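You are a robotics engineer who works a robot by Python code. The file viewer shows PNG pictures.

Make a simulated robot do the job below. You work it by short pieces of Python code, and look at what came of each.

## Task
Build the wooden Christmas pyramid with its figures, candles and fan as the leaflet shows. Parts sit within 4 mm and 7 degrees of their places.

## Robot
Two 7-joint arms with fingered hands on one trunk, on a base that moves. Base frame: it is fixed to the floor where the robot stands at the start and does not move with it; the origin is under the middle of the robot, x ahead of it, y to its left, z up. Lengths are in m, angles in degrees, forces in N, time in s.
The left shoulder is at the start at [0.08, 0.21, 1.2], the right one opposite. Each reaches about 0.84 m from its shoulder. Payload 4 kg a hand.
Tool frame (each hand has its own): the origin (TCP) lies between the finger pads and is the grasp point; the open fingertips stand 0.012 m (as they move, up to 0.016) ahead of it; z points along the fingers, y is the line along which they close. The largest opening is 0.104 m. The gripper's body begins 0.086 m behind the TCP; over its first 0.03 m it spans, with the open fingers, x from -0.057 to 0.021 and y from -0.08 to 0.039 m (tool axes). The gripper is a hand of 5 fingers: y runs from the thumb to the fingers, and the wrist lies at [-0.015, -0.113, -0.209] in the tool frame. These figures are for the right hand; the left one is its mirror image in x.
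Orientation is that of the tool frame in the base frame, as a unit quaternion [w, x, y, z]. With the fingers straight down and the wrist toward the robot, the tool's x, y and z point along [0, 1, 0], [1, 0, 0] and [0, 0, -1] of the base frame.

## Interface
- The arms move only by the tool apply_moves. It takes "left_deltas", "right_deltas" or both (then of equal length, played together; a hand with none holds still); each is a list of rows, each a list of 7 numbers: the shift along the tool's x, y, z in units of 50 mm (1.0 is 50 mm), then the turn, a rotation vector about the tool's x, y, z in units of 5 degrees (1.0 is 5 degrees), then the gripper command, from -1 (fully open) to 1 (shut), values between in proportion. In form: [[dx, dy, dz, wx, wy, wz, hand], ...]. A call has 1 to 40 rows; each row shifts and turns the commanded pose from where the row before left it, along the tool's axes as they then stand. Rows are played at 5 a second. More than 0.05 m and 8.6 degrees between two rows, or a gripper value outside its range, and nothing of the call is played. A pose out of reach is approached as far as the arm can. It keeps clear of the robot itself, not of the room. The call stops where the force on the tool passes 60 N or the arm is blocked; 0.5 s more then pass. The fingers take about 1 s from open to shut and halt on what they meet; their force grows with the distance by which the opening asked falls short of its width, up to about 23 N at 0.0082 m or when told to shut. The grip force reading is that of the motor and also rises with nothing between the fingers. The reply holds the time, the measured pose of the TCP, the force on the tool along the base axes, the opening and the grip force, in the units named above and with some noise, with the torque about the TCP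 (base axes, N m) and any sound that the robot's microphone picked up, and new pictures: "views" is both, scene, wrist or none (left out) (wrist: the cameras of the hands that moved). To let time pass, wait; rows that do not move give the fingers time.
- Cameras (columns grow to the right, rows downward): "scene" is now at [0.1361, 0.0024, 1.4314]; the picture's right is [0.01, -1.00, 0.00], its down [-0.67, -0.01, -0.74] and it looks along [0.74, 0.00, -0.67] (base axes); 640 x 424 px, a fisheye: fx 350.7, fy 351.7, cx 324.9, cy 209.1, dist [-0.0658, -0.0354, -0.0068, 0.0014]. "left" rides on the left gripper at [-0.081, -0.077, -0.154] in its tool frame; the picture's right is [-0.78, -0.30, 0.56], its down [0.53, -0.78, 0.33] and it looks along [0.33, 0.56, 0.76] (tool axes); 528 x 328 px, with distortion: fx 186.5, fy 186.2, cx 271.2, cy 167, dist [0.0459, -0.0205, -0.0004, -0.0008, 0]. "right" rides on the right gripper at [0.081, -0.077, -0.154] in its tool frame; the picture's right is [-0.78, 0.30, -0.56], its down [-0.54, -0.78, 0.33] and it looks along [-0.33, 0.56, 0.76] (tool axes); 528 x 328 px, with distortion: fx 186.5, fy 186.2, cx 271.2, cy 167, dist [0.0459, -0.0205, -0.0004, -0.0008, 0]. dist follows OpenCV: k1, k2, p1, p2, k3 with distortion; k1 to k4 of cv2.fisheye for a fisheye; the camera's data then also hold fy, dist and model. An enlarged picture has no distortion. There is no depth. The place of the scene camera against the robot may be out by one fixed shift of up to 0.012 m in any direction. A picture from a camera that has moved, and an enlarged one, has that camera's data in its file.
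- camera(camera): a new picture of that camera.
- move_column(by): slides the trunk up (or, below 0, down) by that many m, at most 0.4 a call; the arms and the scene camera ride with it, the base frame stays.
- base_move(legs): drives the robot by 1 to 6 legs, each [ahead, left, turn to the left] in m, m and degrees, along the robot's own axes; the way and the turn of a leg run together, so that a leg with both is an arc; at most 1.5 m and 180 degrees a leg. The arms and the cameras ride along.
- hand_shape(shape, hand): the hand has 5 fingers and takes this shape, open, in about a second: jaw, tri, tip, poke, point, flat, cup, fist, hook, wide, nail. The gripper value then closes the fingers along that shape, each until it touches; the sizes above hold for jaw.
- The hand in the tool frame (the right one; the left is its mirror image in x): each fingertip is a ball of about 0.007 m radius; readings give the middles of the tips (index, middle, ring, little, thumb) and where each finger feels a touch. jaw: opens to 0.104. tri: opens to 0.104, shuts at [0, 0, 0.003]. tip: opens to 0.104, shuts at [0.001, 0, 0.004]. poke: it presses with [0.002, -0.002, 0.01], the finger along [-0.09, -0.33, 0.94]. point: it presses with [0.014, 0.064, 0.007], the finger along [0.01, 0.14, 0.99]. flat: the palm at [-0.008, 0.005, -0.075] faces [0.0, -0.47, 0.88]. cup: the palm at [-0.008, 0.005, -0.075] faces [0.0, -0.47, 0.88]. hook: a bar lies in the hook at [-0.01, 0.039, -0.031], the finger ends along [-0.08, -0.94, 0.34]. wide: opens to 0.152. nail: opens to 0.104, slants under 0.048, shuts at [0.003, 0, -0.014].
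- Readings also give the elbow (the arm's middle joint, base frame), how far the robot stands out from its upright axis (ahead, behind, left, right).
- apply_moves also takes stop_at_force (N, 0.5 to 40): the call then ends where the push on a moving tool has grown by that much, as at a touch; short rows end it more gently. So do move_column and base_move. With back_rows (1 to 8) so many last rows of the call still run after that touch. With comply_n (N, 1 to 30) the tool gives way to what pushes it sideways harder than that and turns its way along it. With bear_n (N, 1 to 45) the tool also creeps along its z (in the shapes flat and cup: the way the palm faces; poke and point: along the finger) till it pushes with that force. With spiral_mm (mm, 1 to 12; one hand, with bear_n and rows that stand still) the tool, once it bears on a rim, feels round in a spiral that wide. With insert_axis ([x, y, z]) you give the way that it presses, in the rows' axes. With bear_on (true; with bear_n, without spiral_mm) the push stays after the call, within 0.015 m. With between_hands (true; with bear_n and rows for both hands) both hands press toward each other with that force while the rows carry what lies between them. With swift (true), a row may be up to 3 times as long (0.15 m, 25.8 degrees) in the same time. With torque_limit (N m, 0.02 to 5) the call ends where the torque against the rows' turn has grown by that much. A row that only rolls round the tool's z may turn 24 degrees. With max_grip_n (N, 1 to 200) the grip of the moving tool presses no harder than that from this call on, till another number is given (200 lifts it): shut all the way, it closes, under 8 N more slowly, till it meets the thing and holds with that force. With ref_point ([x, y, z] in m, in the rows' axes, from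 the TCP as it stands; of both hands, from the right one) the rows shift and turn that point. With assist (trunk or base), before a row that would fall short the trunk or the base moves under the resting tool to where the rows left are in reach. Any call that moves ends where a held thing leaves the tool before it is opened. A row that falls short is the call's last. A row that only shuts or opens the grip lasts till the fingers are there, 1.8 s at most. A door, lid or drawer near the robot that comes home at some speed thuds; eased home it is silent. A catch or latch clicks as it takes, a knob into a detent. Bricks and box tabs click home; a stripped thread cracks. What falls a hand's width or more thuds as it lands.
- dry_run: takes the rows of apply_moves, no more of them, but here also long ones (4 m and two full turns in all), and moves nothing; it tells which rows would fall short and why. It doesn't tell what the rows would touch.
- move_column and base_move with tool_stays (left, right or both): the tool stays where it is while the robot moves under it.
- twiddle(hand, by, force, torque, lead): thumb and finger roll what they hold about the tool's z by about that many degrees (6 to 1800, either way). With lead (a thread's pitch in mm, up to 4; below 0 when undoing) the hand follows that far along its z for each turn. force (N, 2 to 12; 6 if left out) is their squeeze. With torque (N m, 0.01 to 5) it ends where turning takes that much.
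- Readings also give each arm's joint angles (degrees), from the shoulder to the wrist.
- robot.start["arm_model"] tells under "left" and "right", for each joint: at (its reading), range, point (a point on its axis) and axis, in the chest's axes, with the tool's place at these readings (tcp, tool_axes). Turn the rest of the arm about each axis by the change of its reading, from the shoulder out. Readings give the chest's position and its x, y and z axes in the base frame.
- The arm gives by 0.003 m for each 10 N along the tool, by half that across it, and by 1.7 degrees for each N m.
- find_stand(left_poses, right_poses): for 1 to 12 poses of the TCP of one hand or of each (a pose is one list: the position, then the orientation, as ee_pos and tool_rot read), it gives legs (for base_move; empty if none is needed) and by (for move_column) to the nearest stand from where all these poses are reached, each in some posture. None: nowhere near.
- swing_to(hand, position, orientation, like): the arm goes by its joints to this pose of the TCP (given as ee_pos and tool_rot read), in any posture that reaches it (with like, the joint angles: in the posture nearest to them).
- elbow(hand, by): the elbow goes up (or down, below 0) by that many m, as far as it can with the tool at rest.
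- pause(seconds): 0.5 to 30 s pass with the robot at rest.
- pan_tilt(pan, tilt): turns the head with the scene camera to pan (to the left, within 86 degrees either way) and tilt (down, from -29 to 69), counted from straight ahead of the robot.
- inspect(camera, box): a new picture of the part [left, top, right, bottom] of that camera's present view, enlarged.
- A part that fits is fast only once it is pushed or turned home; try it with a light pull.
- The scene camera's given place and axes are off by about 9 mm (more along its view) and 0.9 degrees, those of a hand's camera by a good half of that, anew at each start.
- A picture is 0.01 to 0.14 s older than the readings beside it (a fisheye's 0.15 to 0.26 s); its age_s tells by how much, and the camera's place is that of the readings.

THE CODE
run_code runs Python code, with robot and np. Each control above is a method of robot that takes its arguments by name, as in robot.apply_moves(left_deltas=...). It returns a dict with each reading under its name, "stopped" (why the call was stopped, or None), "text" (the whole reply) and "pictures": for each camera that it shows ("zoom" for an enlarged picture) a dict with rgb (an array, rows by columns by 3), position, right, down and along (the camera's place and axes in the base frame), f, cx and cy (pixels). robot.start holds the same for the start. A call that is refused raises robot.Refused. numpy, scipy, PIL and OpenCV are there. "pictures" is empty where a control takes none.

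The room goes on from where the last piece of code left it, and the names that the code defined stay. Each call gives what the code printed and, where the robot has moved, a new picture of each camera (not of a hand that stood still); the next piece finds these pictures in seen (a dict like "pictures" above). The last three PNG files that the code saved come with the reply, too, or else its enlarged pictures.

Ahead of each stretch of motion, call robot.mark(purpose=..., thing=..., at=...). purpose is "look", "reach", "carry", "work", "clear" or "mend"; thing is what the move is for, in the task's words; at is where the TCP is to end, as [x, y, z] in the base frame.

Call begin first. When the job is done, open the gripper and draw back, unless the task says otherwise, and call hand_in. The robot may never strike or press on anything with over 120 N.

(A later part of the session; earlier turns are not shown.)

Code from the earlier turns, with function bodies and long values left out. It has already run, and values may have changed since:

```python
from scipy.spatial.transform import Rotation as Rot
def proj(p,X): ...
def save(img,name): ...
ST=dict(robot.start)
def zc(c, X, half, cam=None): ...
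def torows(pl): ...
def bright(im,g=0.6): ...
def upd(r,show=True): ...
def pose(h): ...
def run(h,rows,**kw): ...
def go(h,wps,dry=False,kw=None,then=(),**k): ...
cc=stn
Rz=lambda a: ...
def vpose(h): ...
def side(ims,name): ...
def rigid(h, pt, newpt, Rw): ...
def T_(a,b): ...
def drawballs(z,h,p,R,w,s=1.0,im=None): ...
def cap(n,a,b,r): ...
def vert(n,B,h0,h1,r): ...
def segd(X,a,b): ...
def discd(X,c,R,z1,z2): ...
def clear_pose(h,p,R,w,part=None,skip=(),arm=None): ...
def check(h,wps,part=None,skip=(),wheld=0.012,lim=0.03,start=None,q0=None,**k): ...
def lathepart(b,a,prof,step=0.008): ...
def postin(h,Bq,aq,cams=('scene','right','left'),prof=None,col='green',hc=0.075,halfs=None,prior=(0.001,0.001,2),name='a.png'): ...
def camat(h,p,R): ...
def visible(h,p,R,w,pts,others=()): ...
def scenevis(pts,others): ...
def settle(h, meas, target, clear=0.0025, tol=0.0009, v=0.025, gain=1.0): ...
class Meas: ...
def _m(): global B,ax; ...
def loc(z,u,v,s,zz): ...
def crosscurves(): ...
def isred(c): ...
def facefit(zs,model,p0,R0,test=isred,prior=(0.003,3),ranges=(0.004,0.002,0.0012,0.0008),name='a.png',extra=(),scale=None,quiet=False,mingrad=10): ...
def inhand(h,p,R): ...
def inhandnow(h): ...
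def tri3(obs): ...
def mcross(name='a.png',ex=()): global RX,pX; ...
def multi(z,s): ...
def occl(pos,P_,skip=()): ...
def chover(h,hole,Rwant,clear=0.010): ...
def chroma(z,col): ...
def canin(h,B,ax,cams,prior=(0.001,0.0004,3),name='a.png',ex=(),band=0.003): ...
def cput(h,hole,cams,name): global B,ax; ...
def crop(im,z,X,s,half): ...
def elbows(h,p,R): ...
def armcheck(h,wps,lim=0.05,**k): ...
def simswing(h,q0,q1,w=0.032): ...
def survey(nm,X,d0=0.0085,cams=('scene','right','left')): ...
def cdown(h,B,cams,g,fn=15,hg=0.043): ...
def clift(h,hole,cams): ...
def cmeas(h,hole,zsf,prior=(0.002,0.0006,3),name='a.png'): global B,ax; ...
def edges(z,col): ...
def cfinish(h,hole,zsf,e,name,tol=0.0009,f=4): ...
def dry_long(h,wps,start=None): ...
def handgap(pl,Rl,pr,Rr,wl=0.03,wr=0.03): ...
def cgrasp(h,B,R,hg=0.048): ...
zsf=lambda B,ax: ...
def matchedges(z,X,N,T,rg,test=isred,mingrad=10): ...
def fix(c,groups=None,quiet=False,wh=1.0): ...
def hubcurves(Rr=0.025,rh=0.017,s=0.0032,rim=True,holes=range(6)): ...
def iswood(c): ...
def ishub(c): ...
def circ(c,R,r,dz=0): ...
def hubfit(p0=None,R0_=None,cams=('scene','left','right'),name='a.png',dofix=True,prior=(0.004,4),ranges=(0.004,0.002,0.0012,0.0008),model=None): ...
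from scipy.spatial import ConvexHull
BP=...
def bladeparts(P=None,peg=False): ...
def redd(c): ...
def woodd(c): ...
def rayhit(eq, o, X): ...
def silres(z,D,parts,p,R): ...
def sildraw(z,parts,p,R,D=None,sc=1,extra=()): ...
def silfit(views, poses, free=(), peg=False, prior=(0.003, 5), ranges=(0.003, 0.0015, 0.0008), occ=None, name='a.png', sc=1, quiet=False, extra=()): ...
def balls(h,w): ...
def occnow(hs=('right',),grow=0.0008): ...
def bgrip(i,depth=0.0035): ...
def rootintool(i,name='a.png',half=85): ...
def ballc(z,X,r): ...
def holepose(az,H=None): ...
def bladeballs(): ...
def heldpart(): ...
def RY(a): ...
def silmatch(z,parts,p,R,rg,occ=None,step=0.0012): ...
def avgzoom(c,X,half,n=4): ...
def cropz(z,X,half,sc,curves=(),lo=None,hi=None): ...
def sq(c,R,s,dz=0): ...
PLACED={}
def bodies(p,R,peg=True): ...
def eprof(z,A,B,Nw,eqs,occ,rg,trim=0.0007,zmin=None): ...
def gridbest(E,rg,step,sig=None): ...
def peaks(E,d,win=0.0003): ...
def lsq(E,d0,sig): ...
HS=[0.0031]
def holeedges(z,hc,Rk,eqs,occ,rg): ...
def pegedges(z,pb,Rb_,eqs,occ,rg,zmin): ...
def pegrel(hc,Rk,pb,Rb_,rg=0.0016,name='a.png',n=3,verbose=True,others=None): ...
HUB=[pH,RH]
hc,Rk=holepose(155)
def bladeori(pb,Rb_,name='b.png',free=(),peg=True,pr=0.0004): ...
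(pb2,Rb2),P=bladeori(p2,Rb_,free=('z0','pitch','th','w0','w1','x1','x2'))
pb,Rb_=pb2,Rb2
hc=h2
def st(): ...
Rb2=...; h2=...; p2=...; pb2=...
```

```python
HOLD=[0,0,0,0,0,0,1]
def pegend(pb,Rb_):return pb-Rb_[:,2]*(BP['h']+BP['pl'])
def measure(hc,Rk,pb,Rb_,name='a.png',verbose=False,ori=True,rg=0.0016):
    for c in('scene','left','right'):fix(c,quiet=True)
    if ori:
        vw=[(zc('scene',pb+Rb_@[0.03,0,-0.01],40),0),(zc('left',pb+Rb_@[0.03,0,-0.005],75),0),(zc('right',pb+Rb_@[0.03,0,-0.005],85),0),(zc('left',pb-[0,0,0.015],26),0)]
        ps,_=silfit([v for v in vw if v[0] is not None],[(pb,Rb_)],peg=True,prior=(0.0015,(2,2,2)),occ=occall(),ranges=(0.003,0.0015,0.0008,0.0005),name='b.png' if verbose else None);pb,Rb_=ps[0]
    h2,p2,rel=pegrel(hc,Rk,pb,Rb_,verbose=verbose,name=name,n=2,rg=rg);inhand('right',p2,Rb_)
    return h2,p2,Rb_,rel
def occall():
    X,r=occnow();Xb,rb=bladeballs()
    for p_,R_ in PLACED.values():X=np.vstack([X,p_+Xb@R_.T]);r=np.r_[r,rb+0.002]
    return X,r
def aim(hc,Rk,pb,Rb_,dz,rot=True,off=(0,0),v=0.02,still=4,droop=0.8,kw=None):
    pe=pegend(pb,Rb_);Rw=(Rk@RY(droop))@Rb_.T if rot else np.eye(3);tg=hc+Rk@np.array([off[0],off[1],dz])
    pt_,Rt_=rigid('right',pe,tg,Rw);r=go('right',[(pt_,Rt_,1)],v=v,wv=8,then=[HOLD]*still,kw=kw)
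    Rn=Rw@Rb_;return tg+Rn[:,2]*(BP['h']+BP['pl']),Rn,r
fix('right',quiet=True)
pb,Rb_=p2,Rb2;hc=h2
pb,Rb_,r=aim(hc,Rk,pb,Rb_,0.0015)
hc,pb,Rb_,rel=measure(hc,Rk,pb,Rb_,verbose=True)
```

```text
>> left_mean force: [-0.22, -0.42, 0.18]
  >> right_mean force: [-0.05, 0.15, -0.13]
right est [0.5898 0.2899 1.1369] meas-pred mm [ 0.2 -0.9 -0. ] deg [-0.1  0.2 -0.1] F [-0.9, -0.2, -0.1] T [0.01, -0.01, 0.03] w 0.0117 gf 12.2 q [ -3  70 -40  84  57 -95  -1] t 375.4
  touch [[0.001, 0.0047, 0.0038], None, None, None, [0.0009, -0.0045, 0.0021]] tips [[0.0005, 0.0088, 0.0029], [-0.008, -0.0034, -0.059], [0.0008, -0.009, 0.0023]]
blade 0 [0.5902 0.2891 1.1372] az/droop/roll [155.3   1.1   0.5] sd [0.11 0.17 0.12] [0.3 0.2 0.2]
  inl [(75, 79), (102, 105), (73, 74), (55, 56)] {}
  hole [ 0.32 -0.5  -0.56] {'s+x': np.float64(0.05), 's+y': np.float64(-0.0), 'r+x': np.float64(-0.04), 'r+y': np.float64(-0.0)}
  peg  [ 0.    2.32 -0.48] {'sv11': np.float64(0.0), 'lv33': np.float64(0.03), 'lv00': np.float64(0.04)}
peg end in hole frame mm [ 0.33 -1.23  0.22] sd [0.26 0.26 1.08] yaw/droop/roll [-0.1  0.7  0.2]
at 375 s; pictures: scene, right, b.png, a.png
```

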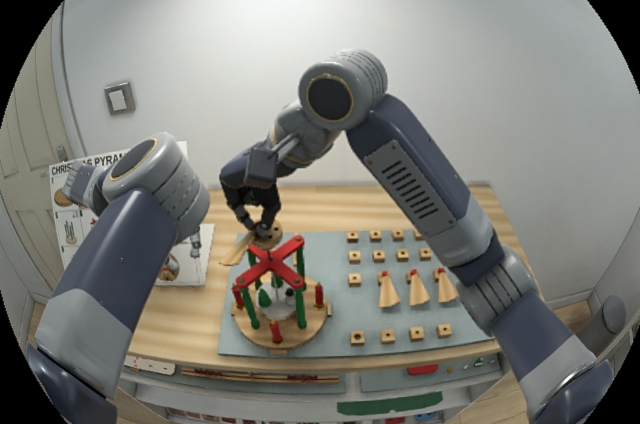

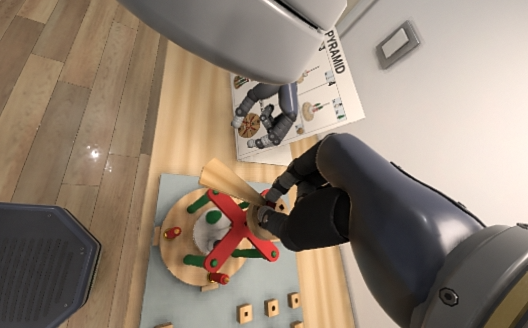

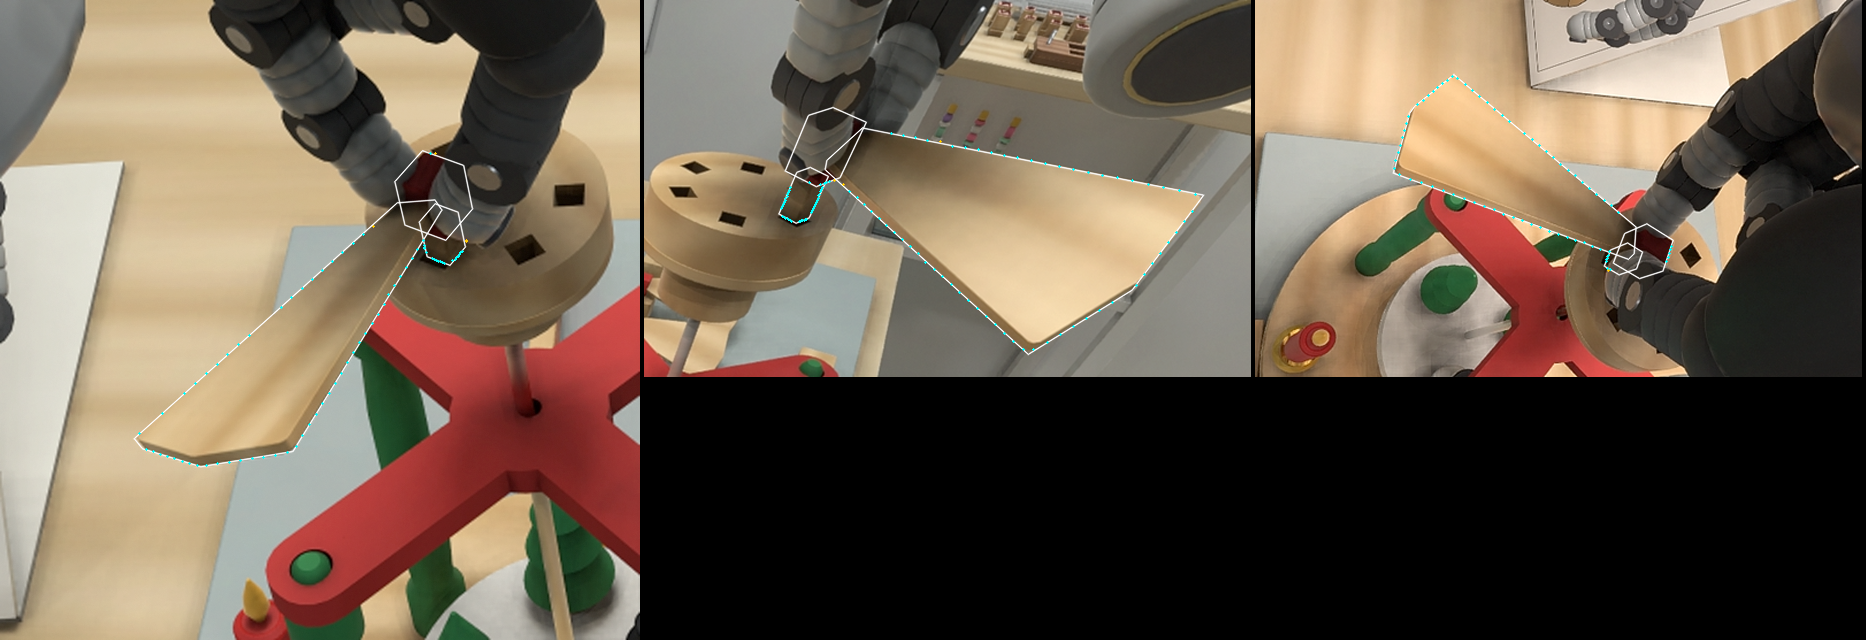

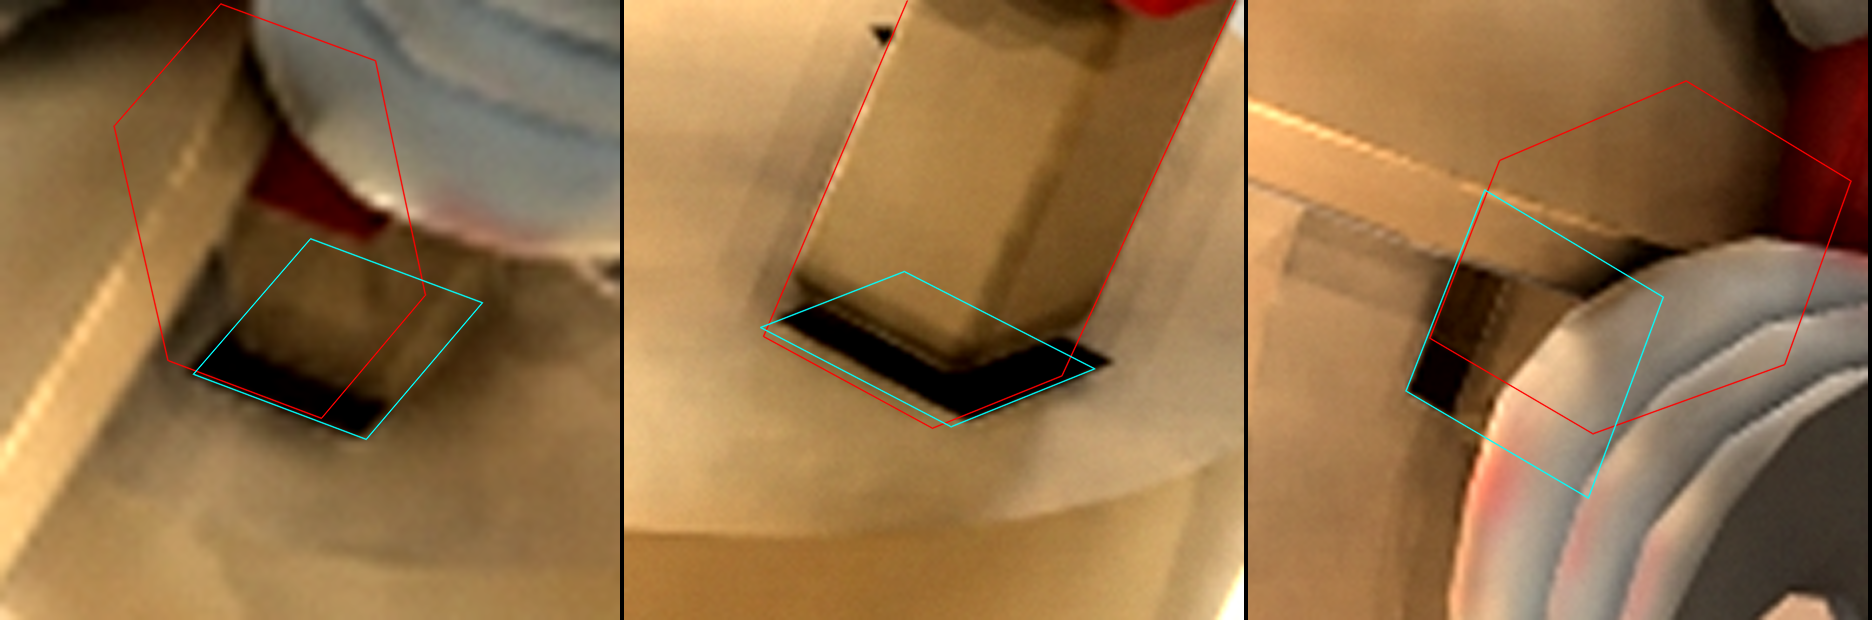

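```python
def pegrel(hc,Rk,pb,Rb_,rg=0.0008,name='a.png',n=2,verbose=True,others=None):
    pe=pb-Rb_[:,2]*(BP['h']+BP['pl']);mid=(pe+hc)/2;zs=[avgzoom(c,mid,h_,n) for c,h_ in(('scene',16),('left',26),('right',26))];occ=occnow(grow=0.0008)
    oth=[(eq,0.0005) for p_,R_ in (others or PLACED.values()) for eq in bodies(p_,R_,False)]
    dh=np.zeros(3);dp=np.zeros(3)
    for it,r_ in enumerate((rg,0.0004)):
        b=bodies(pb+dp,Rb_)
        EH=[e for z in zs for e in holeedges(z,hc+dh,Rk,[(eq,0.0003) for eq in b]+oth,occ,0.0012)]
        sh={z['cam']:np.zeros(2) for z in zs};CH=np.eye(3)*0.0002**2;rH=[]
        if EH:EH=peaks(EH,np.zeros(3),0.00045)
        if EH:
            d,CH,rH=lsq(EH,-dh,0.00015);dh=dh+d
            for z in zs:
                k=[i for i,e in enumerate(EH) if e['cam']==z['cam']];N=np.array([EH[i]['n'] for i in k]).reshape(-1,2);sh[z['cam']]=np.linalg.solve(N.T@N+0.3*np.eye(2),N.T@rH[k])
        EP=[e for z in zs for e in pegedges(z,pb+dp,Rb_,[(eq,0.0004) for eq in b[:2]]+oth,occ,r_*1.8,(hc+dh)[2]-0.0006)]
        for e in EP:e['ts']=e['ts']-e['n']@sh[e['cam']]*e['ppm']
        d=gridbest(EP,r_,0.0001,0.0006);EP=peaks(EP,d);d,CP,rP=lsq(EP,-dp,0.0004);dp=dp+d
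    h2=hc+dh;p2=pb+dp;pe=pe+dp;rel=Rk.T@(pe-h2);sd=np.sqrt(np.diag(Rk.T@(CP+CH)@Rk))
    if verbose:
        print('  hole',(dh*1e3).round(2),' '.join(f"{e['nm']}:{r*1e3:.2f}" for e,r in zip(EH,rH)));print('  peg ',(dp*1e3).round(2),' '.join(f"{e['nm']}:{r*1e3:.2f}" for e,r in zip(EP,rP)))
    print('peg end in hole frame mm',(rel*1e3).round(2),'sd',(sd*1e3).round(2),'yaw/droop/roll',Rot.from_matrix(Rk.T@Rb_).as_euler('ZYX',degrees=True).round(1))
    if name:
        V=p2+bladeparts(peg=True)[2][0]@Rb_.T;ims=[]
        for z,hf in zip(zs,(46,78,78)):
            hv=ConvexHull(proj(cc(z),V)).vertices;ims.append(cropz(z,(pe+h2)/2+[0,0,0.001],hf,620/(2*hf),[V[np.r_[hv,hv[0]]],sq(h2,Rk,HS[0])]))
        side(ims,name)
    return h2,p2,rel
HC=hubcurves(s=0.00312)
def measure(az,pb,Rb_,name='a.png',verbose=True,rg=0.0008,pic=False):
    global HUB
    for c in('scene','left','right'):fix(c,quiet=True)
    HUB=list(hubfit(*HUB,dofix=False,name='c.png' if pic else None,prior=(0.002,4),ranges=(0.002,0.001,0.0007)));hc,Rk=holepose(az)
    vw=[(zc('scene',pb+Rb_@[0.03,0,-0.01],40),0),(zc('left',pb+Rb_@[0.03,0,-0.005],75),0),(zc('right',pb+Rb_@[0.03,0,-0.005],85),0),(zc('left',pb-[0,0,0.015],26),0)]
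    ps,_=silfit([v for v in vw if v[0] is not None],[(pb,Rb_)],peg=True,prior=(0.0015,(2,2,2)),occ=occall(),ranges=(0.003,0.0015,0.0008,0.0005),name='b.png' if pic else None);pb,Rb_=ps[0]
    h2,p2,rel=pegrel(hc,Rk,pb,Rb_,verbose=verbose,name=name,rg=rg);inhand('right',p2,Rb_)
    return h2,Rk,p2,Rb_,rel
hc,Rk,pb,Rb_,rel=measure(155,np.array([0.5902,0.2891,1.1372]),Rb_)
```

```text
face p [0.6055 0.2829 1.1146] tilt [-0.5  0.5] yaw 35.3 sd [0.14 0.15 0.11] [0.32 0.46 0.57] inl [(40, 41), (110, 111), (42, 46)]
blade 0 [0.5902 0.2891 1.1372] az/droop/roll [155.3   1.    0.4] sd [0.1  0.16 0.12] [0.3 0.2 0.2]
  inl [(78, 80), (99, 103), (70, 71), (53, 56)] {}
  hole [ 0.03  0.01 -0.09] s+x:0.01 s-y:0.02 l+x:0.08 l-y:-0.01 r+x:-0.13
  peg  [ 0.14 -0.01 -0.07] sv11:0.02 sb13:-0.03 sb23:0.04 sv22:0.03 lv33:0.07 lb23:-0.02 lb02:-0.00 lv00:0.09 rb13:0.11 rb23:-0.02
peg end in hole frame mm [-1.01  0.81  0.24] sd [0.08 0.12 0.08] yaw/droop/roll [-0.1  0.4  0.2]
at 375 s; pictures: a.png
```

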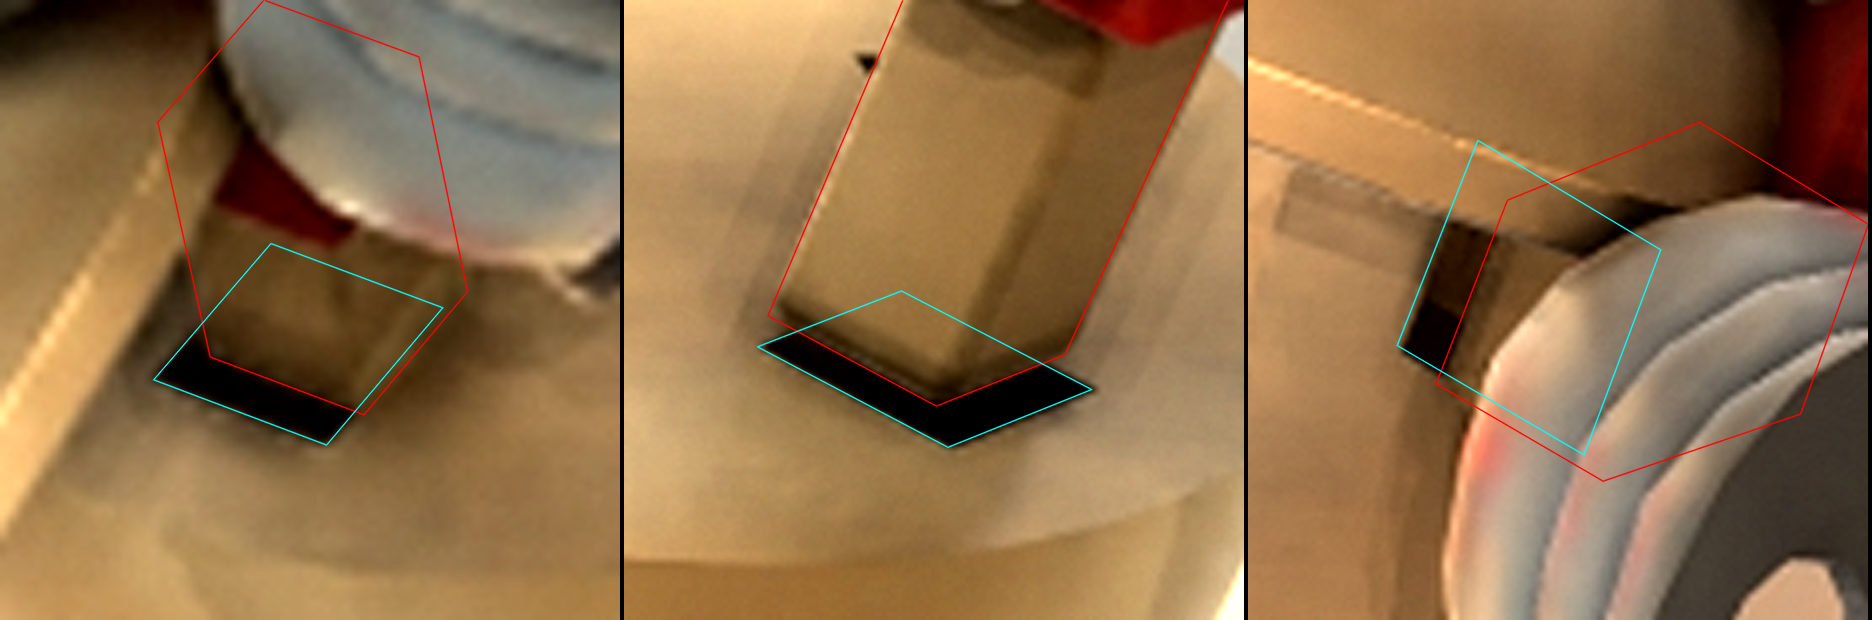

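```python
st();e0=np.array(ST['right_ee_pos']);pe0=pegend(pb,Rb_)
pb,Rb_,r=aim(hc,Rk,pb,Rb_,0.0010,rot=False);pe1=pegend(pb,Rb_)
hc,Rk,pb,Rb_,rel=measure(155,pb,Rb_)
st();print('cmd',((pe1-pe0)*1e3).round(2),'seen',((pegend(pb,Rb_)-pe0)*1e3).round(2),'read',((np.array(ST['right_ee_pos'])-e0)*1e3).round(2))
```

```text
t 375.4 tips [[0.0005, 0.0088, 0.0029], [0.0008, -0.009, 0.0023]] w 0.0117 gf 12.2 touch [[0.001, 0.0047, 0.0038], None, None, None, [0.0009, -0.0045, 0.0021]] ee [0.59, 0.2901, 1.1366]
  >> left_mean force: [0.08, 0.34, 0.08]
  >> right_mean force: [-0.04, 0.18, 0.07]
right est [0.5897 0.2911 1.1376] meas-pred mm [ 1.1  0.3 -0.3] deg [ 0.  -0.  -0.1] F [-0.2, 0.2, -0.8] T [0.03, -0.04, 0.01] w 0.0117 gf 11.8 q [ -3  70 -40  84  57 -95  -1] t 376.7
  touch [[0.0011, 0.0051, 0.0029], None, None, None, [0.0007, -0.0047, 0.002]] tips [[0.0018, 0.0096, 0.0029], [-0.008, -0.0034, -0.059], [0.0008, -0.009, 0.0023]]
face p [0.6055 0.2828 1.1146] tilt [-0.4  0.5] yaw 35.4 sd [0.14 0.14 0.11] [0.32 0.46 0.5 ] inl [(46, 47), (109, 110), (50, 52)]
blade 0 [0.5901 0.2907 1.138 ] az/droop/roll [156.6   1.1   0.5] sd [0.11 0.17 0.13] [0.3 0.2 0.2]
  inl [(78, 78), (93, 99), (61, 68), (53, 56)] {}
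  hole [ 0.02 -0.04 -0.09] s+x:0.01 s+y:-0.03 l+x:0.11 l-y:-0.01 r+x:-0.09 r+y:0.05
  peg  [ 0.18  0.03 -0.14] sb13:0.02 sb23:-0.04 sv22:0.16 lv33:0.09 lb23:0.00 lb02:0.01 lv00:0.11 rb13:0.03 rb23:0.00
peg end in hole frame mm [-0.33 -0.63  1.08] sd [0.08 0.08 0.07] yaw/droop/roll [1.2 0.5 0.2]
t 376.7 tips [[0.0018, 0.0096, 0.0029], [0.0008, -0.009, 0.0023]] w 0.0117 gf 11.8 touch [[0.0011, 0.0051, 0.0029], None, None, None, [0.0007, -0.0047, 0.002]] ee [0.59, 0.29, 1.1365]
cmd [-0.59  1.17  0.74] seen [-0.07  1.53  0.81] read [ 0.  -0.1 -0.1]
at 377 s; pictures: scene, a.png
```

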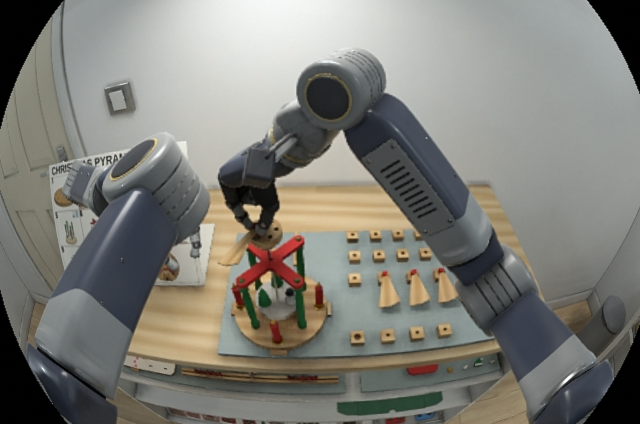

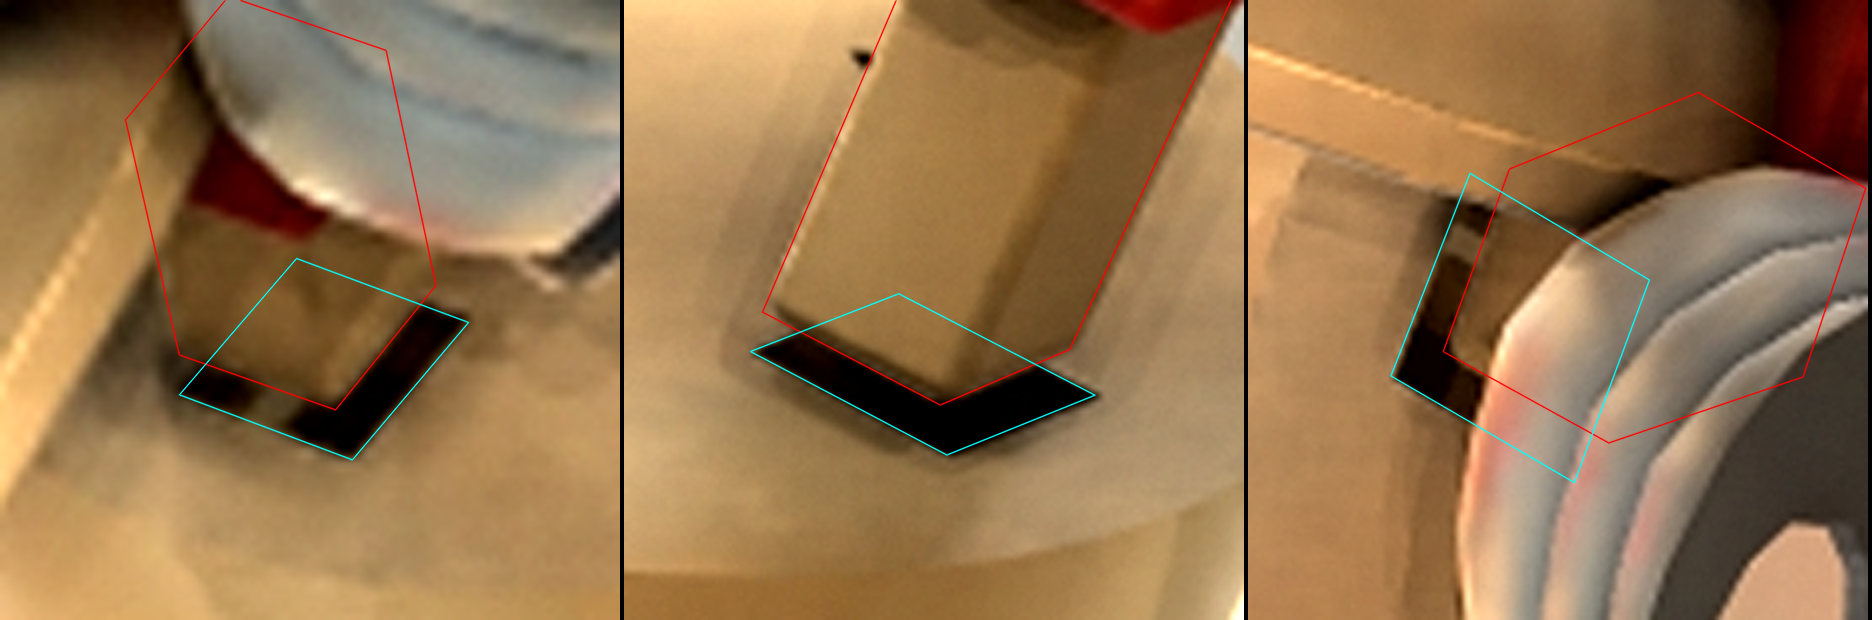

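```python
LOG=[]
def step(az,dz,rot=False,gain=1.0,**k):
    global hc,Rk,pb,Rb_,rel
    pe0=pegend(pb,Rb_);v0=vpose('right')[0];t0=[ST['right_fingertips'][i] for i in(0,4)]
    pb,Rb_,r=aim(hc,Rk,pb,Rb_,dz,rot=rot,off=rel[:2]*(1-gain),**k);pe1=pegend(pb,Rb_)
    hc,Rk,pb,Rb_,rel=measure(az,pb,Rb_,verbose=False);t1=[ST['right_fingertips'][i] for i in(0,4)]
    print('cmd',((pe1-pe0)*1e3).round(2),'peg',((pegend(pb,Rb_)-pe0)*1e3).round(2),'hand',((vpose('right')[0]-v0)*1e3).round(2),'tips changed',t0!=t1);LOG.append((pe1-pe0,pegend(pb,Rb_)-pe0,t0!=t1))
step(155,0.0007)
```

```text
>> left_mean force: [-0.12, -0.07, -0.23]
  >> right_mean force: [0.17, 0.04, -0.04]
right est [0.5889 0.2904 1.137 ] meas-pred mm [-0.5 -0.6 -0.4] deg [-0.   0.1 -0.1] F [-0.2, -0.6, 0.5] T [0.01, 0.03, -0.03] w 0.0117 gf 12.2 q [ -3  70 -40  84  57 -95  -1] t 378.0
  touch [[0.0006, 0.0053, 0.0032], None, None, None, [0.0009, -0.0058, 0.0022]] tips [[0.0018, 0.0096, 0.0029], [-0.008, -0.0034, -0.059], [0.0008, -0.009, 0.0023]]
face p [0.6055 0.2828 1.1146] tilt [-0.5  0.5] yaw 35.3 sd [0.14 0.14 0.11] [0.32 0.45 0.51] inl [(49, 51), (112, 112), (45, 48)]
blade 0 [0.5895 0.2905 1.1373] az/droop/roll [156.6   1.1   0.5] sd [0.11 0.17 0.13] [0.3 0.2 0.2]
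  inl [(76, 78), (89, 101), (68, 73), (54, 57)] {}
peg end in hole frame mm [ 0.34 -0.18  0.39] sd [0.16 0.08 0.07] yaw/droop/roll [1.3 0.4 0.2]
cmd [-0.56 -0.44 -0.38] peg [-0.8  -0.11 -0.69] hand [-0.85 -0.29 -0.23] tips changed False
at 378 s; pictures: scene, a.png
```

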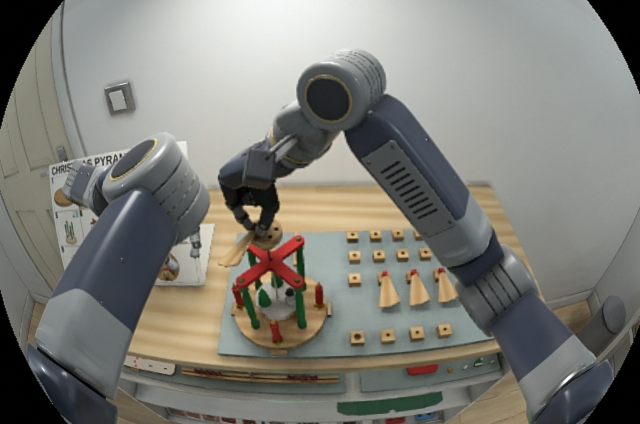

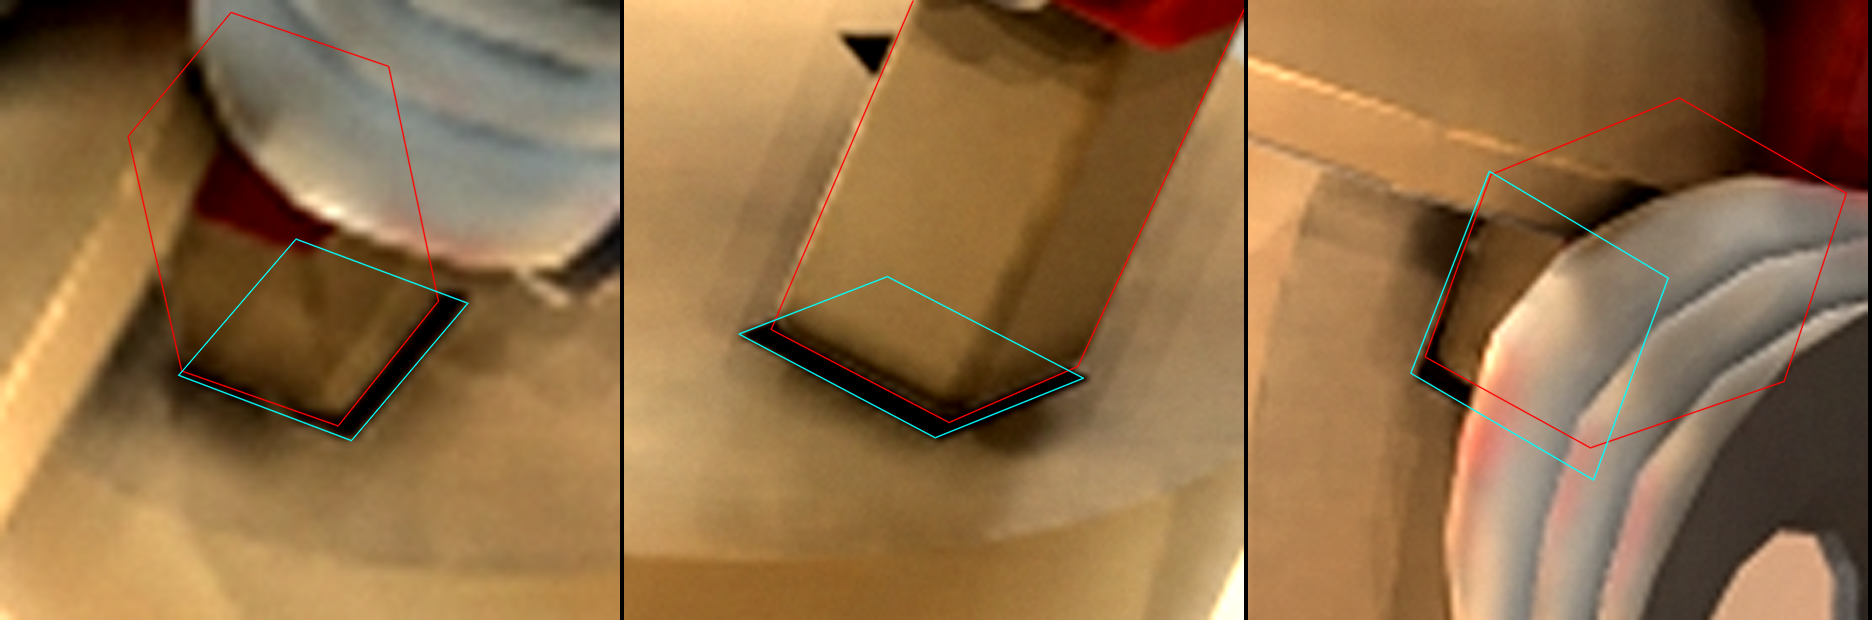

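```python
def push(az,depth,v=0.005,f=2.5,gain=0.8,still=3):
    global hc,Rk,pb,Rb_,rel
    p,R=pose('right');pe0=pegend(pb,Rb_);d1=Rk@np.array([-rel[0]*gain,-rel[1]*gain,-max(0,rel[2]-0.0003)*0.5]);d2=Rk@np.array([-rel[0]*gain,-rel[1]*gain,-rel[2]-depth])
    n=max(2,int(np.ceil(np.linalg.norm(d2-d1)/v/0.2)));rows=[list(R.T@d1/0.05)+[0,0,0,1]]+[list(R.T@(d2-d1)/0.05/n)+[0,0,0,1]]*n+[HOLD]*still
    v0=vpose('right')[0];r=run('right',rows,stop_at_force=f);print(r['stopped'])
    pb,Rb_=(pb+d2,Rb_) if not r['stopped'] else inhandnow('right')
    hc,Rk,pb,Rb_,rel=measure(az,pb,Rb_,verbose=False,pic=True);print('cmd',(d2*1e3).round(2),'peg',((pegend(pb,Rb_)-pe0)*1e3).round(2),'hand',((vpose('right')[0]-v0)*1e3).round(2));return r
r=push(155,0.003)
```

```text
>> left_mean force: [-0.28, -0.29, 0.24]
  >> right_mean force: [-0.03, -0.02, 0.22]
right est [0.5892 0.2901 1.1341] meas-pred mm [ 0.2 -0.2  1.1] deg [ 0. -0. -0.] F [0.1, -0.7, -0.6] T [-0.01, -0.02, 0.0] w 0.0117 gf 11.8 q [ -3  69 -40  84  57 -95  -1] t 379.8
  touch [[0.001, 0.0047, 0.003], None, None, None, [0.001, -0.0052, 0.002]] tips [[0.0018, 0.0096, 0.0029], [-0.008, -0.0034, -0.059], [0.0008, -0.009, 0.0023]]
None
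face p [0.6054 0.2827 1.1146] tilt [-0.3  0.3] yaw 35.4 sd [0.15 0.16 0.12] [0.33 0.53 0.56] inl [(46, 49), (105, 106), (35, 41)]
blade 0 [0.5894 0.29   1.135 ] az/droop/roll [156.6   1.1   0.5] sd [0.11 0.2  0.18] [0.4 0.2 0.3]
  inl [(62, 62), (82, 84), (56, 60), (36, 38)] {}
peg end in hole frame mm [-0.17  0.39 -1.96] sd [0.13 0.21 0.41] yaw/droop/roll [1.2 0.8 0.3]
cmd [ 0.22 -0.27 -3.38] peg [ 0.11 -0.8  -2.23] hand [-0.08 -0.55 -2.28]
at 380 s; pictures: scene, c.png, b.png, a.png
```

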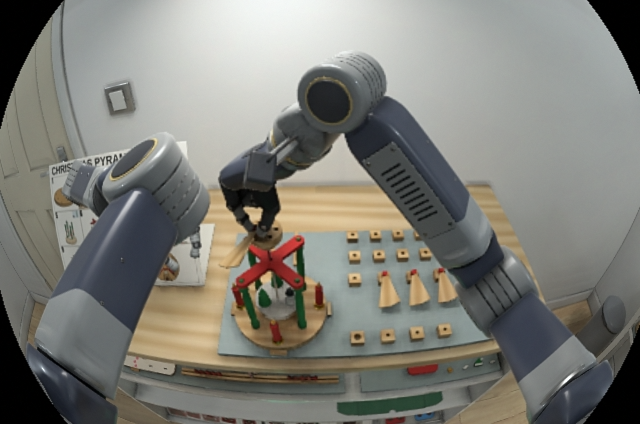

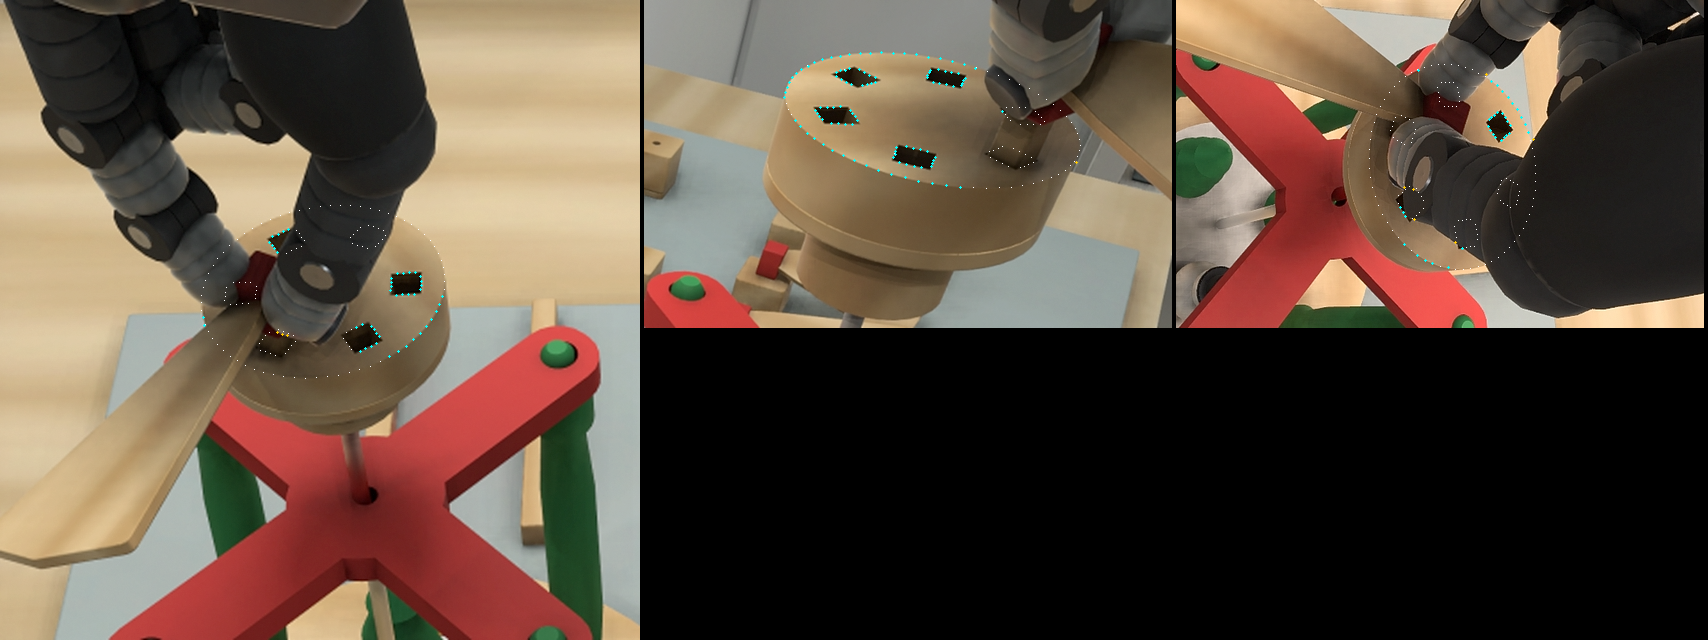

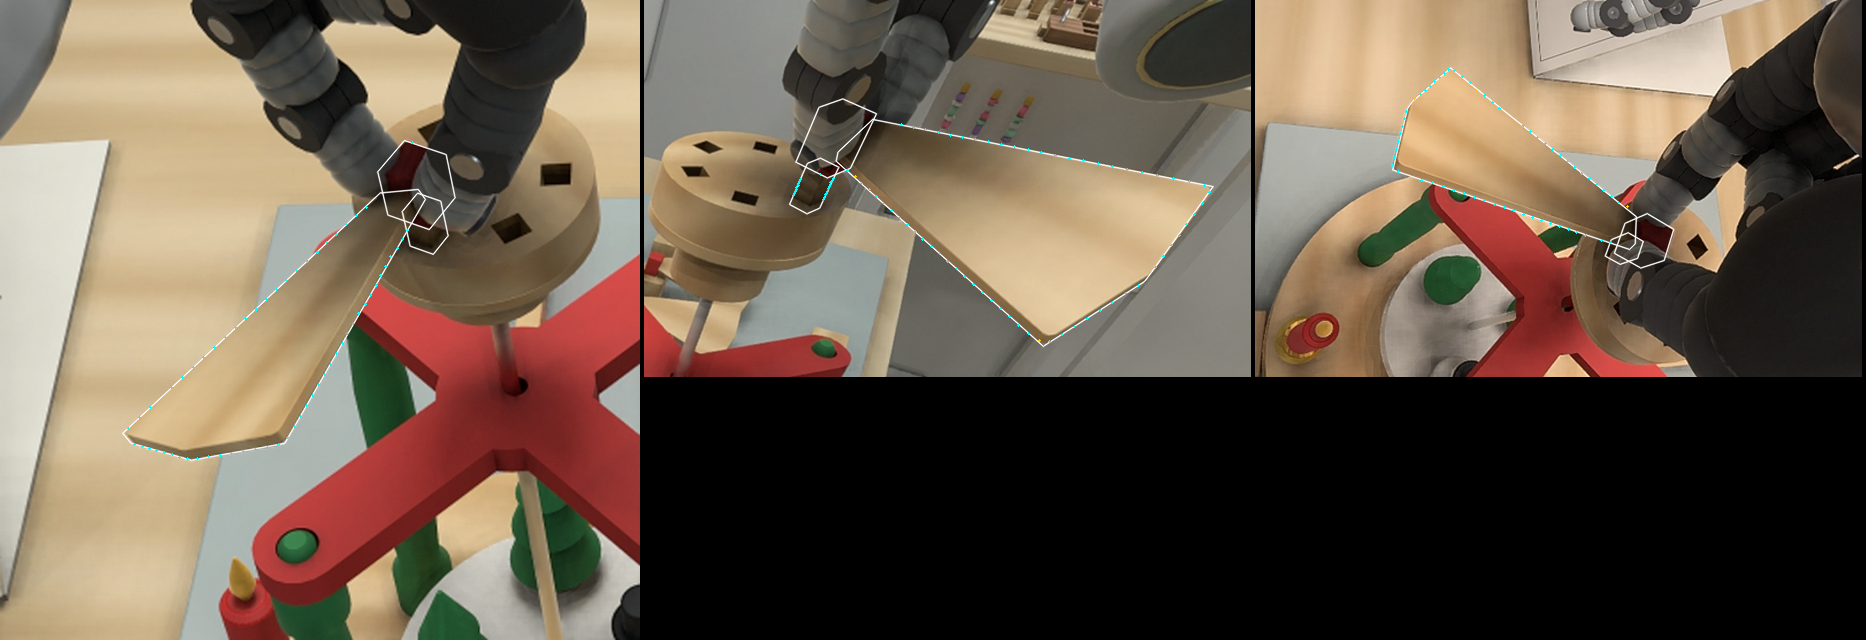

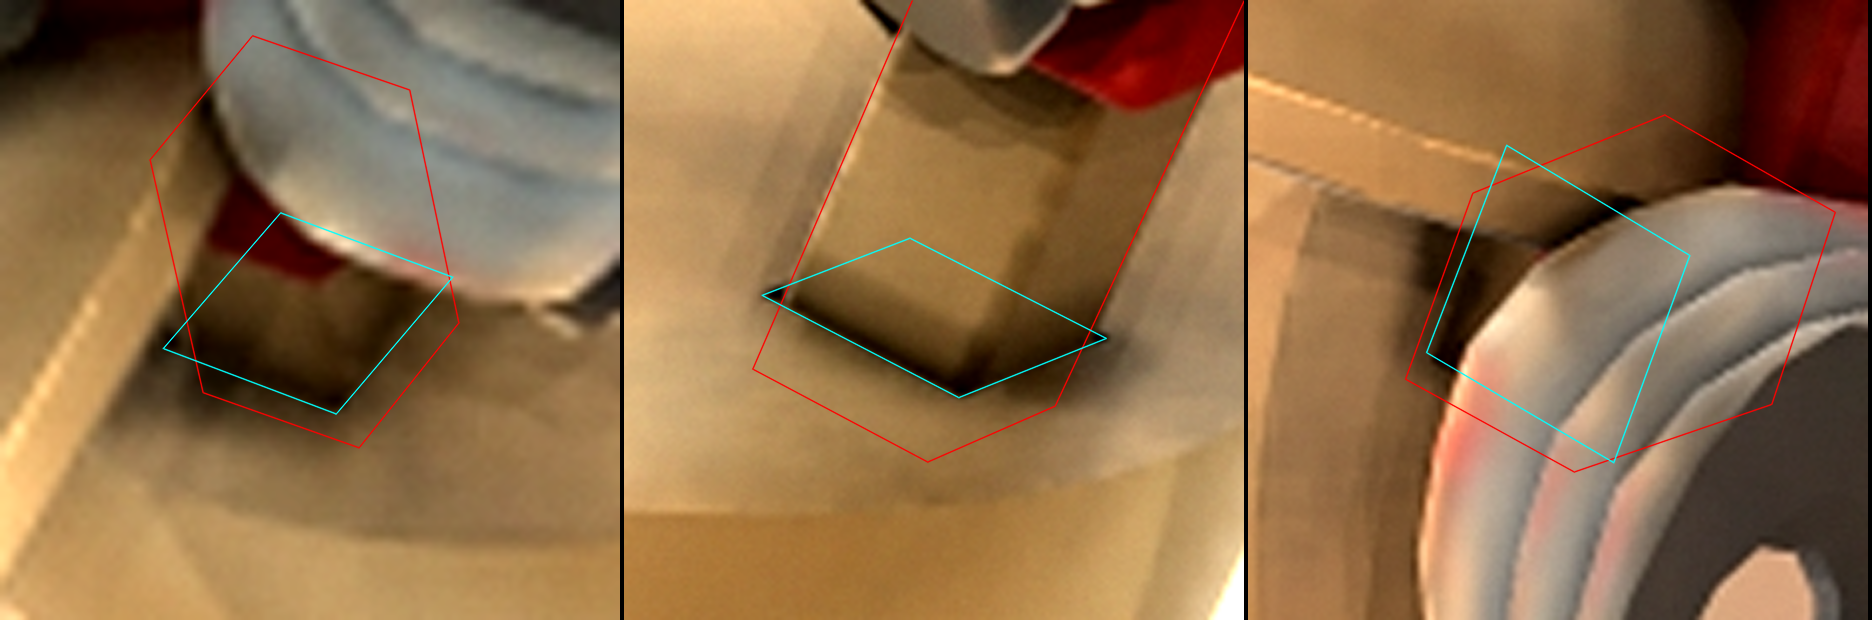

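```python
C0=np.array([0.6061,0.2812,1.1146])
def platyaw(name='p.png'):
    z=zc('scene',np.array([0.606,0.282,0.95]),40);save(bright(z['rgb'],0.8),name)
def turnplan(depth,ang,ctr,n=12,down=True):
    # tool waypoints: sink the peg to depth, then carry it round the hub's axis, which drifts to ctr
    p,R=pose('right');pv,Rv=vpose('right');pe=pegend(pb,Rb_);c=pe-0.017*np.r_[Rb_[:2,0],0]/np.linalg.norm(Rb_[:2,0]);dz=(HUB[0][2]-depth)-pe[2];W=[]
    dc=np.r_[ctr[:2]-c[:2],0];arm=pv-c
    W.append((p+[0,0,dz]+0.3*dc,R,1,0.008))
    for k in range(1,n+1):
        s=k/n;s=0.5*s+0.5*(0.5-0.5*np.cos(np.pi*s));Q=Rz(ang*s);W.append((p+(Q@arm-arm)+[0,0,dz]+(0.3+0.7*s)*dc,Q@R,1))
    return W
def turnrows(W):
    p,R=pose('right');n0=max(1,int(np.ceil(np.linalg.norm(W[0][0]-p)/0.0016)));seq=[(p+(W[0][0]-p)*(i+1)/n0,R,1) for i in range(n0)]+[(w[0],w[1],1) for w in W[1:]]
    return torows((seq,(p,R)))
W=turnplan(0.007,60,C0+0.0004*Rz(215)[:,0],n=14);rows=turnrows(W)
print(np.round(rows,3)[[0,3,4,10,-1]]);print(robot.dry_run(right_deltas=rows)['text'].split('\n')[0])
q=check('right',[(W[-1][0],W[-1][1],1)],part=None,wheld=0.008)
platyaw()
```

```text
[[-0.002 -0.002  0.024  0.     0.     0.     1.   ]
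 [-0.002 -0.002  0.024  0.     0.     0.     1.   ]
 [-0.    -0.016 -0.     0.01   0.004 -0.504  1.   ]
 [-0.    -0.035 -0.     0.021  0.009 -1.096  1.   ]
 [ 0.001 -0.016 -0.     0.01   0.004 -0.504  1.   ]]
every row is in reach
  clear mm (row,ball): {'hub': (4, 9, 0), 'rod': (24, 9, 16)} q end [  -9.   79.  -38.   50.   83. -110.  -67.]
at 380 s; pictures: scene, p.png
```

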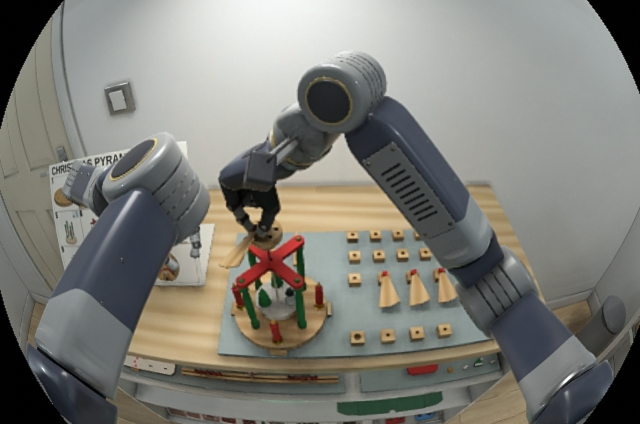

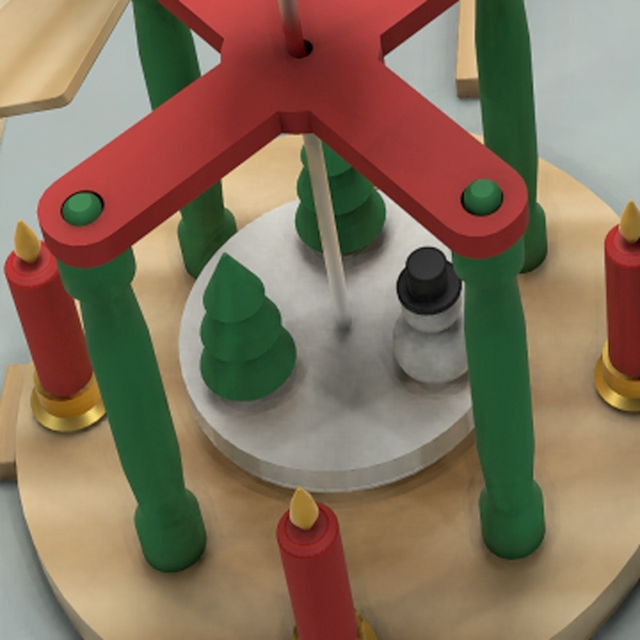

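```python
robot.mark(purpose='work',thing='blade 1 and hub',at=[round(float(x),4) for x in W[-1][0]])
r=run('right',rows+[HOLD]*3,stop_at_force=4);print(r['stopped'])
def lookhub(pb,Rb_,H,held=True,pic=True):
    global HUB
    for c in('scene','left','right'):fix(c,quiet=not pic)
    HUB=list(hubfit(*H,dofix=False,name='c.png' if pic else None,prior=(0.002,4),ranges=(0.004,0.002,0.001,0.0007)))
    vw=[(zc('scene',pb+Rb_@[0.03,0,-0.01],40),0),(zc('left',pb+Rb_@[0.03,0,-0.005],65),0),(zc('right',pb+Rb_@[0.03,0,-0.005],85),0)]
    ps,_=silfit([v for v in vw if v[0] is not None],[(pb,Rb_)],peg=False,prior=(0.0015,(3,3,3)),occ=occall(),ranges=(0.004,0.002,0.001,0.0006),name='b.png' if pic else None);pb,Rb_=ps[0]
    hc,Rk=holepose(np.degrees(np.arctan2(Rb_[1,0],Rb_[0,0])))
    print('root foot in hole frame mm',(Rk.T@(pb-Rb_[:,2]*BP['h']-hc)*1e3).round(2),'yaw/droop/roll',Rot.from_matrix(Rk.T@Rb_).as_euler('ZYX',degrees=True).round(1))
    if held:inhand('right',pb,Rb_)
    return pb,Rb_
pb,Rb_=lookhub(*inhandnow('right'),[C0,Rz(60)@HUB[1]]);platyaw()
```

```text
>> left_mean force: [-0.25, 0.0, -0.04]
  >> right_mean force: [0.13, -0.16, 0.17]
right est [0.5906 0.2716 1.1294] meas-pred mm [0.5 1.2 0.4] deg [-0.1 -0.1  0.3] F [0.0, -0.3, -0.2] T [0.01, 0.0, 0.0] w 0.0117 gf 12.0 q [  -8   80  -39   51   85 -109  -66] t 384.2
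  touch [[0.0016, 0.0055, 0.0028], None, None, None, [0.0015, -0.0053, 0.0019]] tips [[0.0018, 0.0096, 0.0029], [-0.008, -0.0034, -0.059], [0.0008, -0.009, 0.0023]]
None
scene fix holes 12 res 0.34 edges (228, 0.07) corr [-0.1 -0.4  0. ] [-0.03  0.03 -0.07]
left fix holes 8 res 0.17 edges (295, 0.08) corr [ 0.1 -0.8  0.9] [ 0.03  0.19 -0.08]
right fix holes 2 res 0.28 edges (149, 0.09) corr [ 0.9 -0.6  0.7] [ 0.15  0.08 -0.12]
face p [0.6052 0.283  1.1147] tilt [-0.2  1.8] yaw 94.9 sd [0.15 0.22 0.14] [0.34 0.6  0.6 ] inl [(26, 28), (110, 110), (19, 19)]
blade 0 [0.5912 0.2727 1.13  ] az/droop/roll [-143.5    0.5    0.3] sd [0.17 0.2  0.23] [0.4 0.2 0.3]
  inl [(67, 69), (48, 50), (63, 69)] {}
root foot in hole frame mm [0.32 0.46 2.72] yaw/droop/roll [ 1.6  1.5 -1.3]
at 384 s; pictures: scene, right, c.png, b.png, p.png
```

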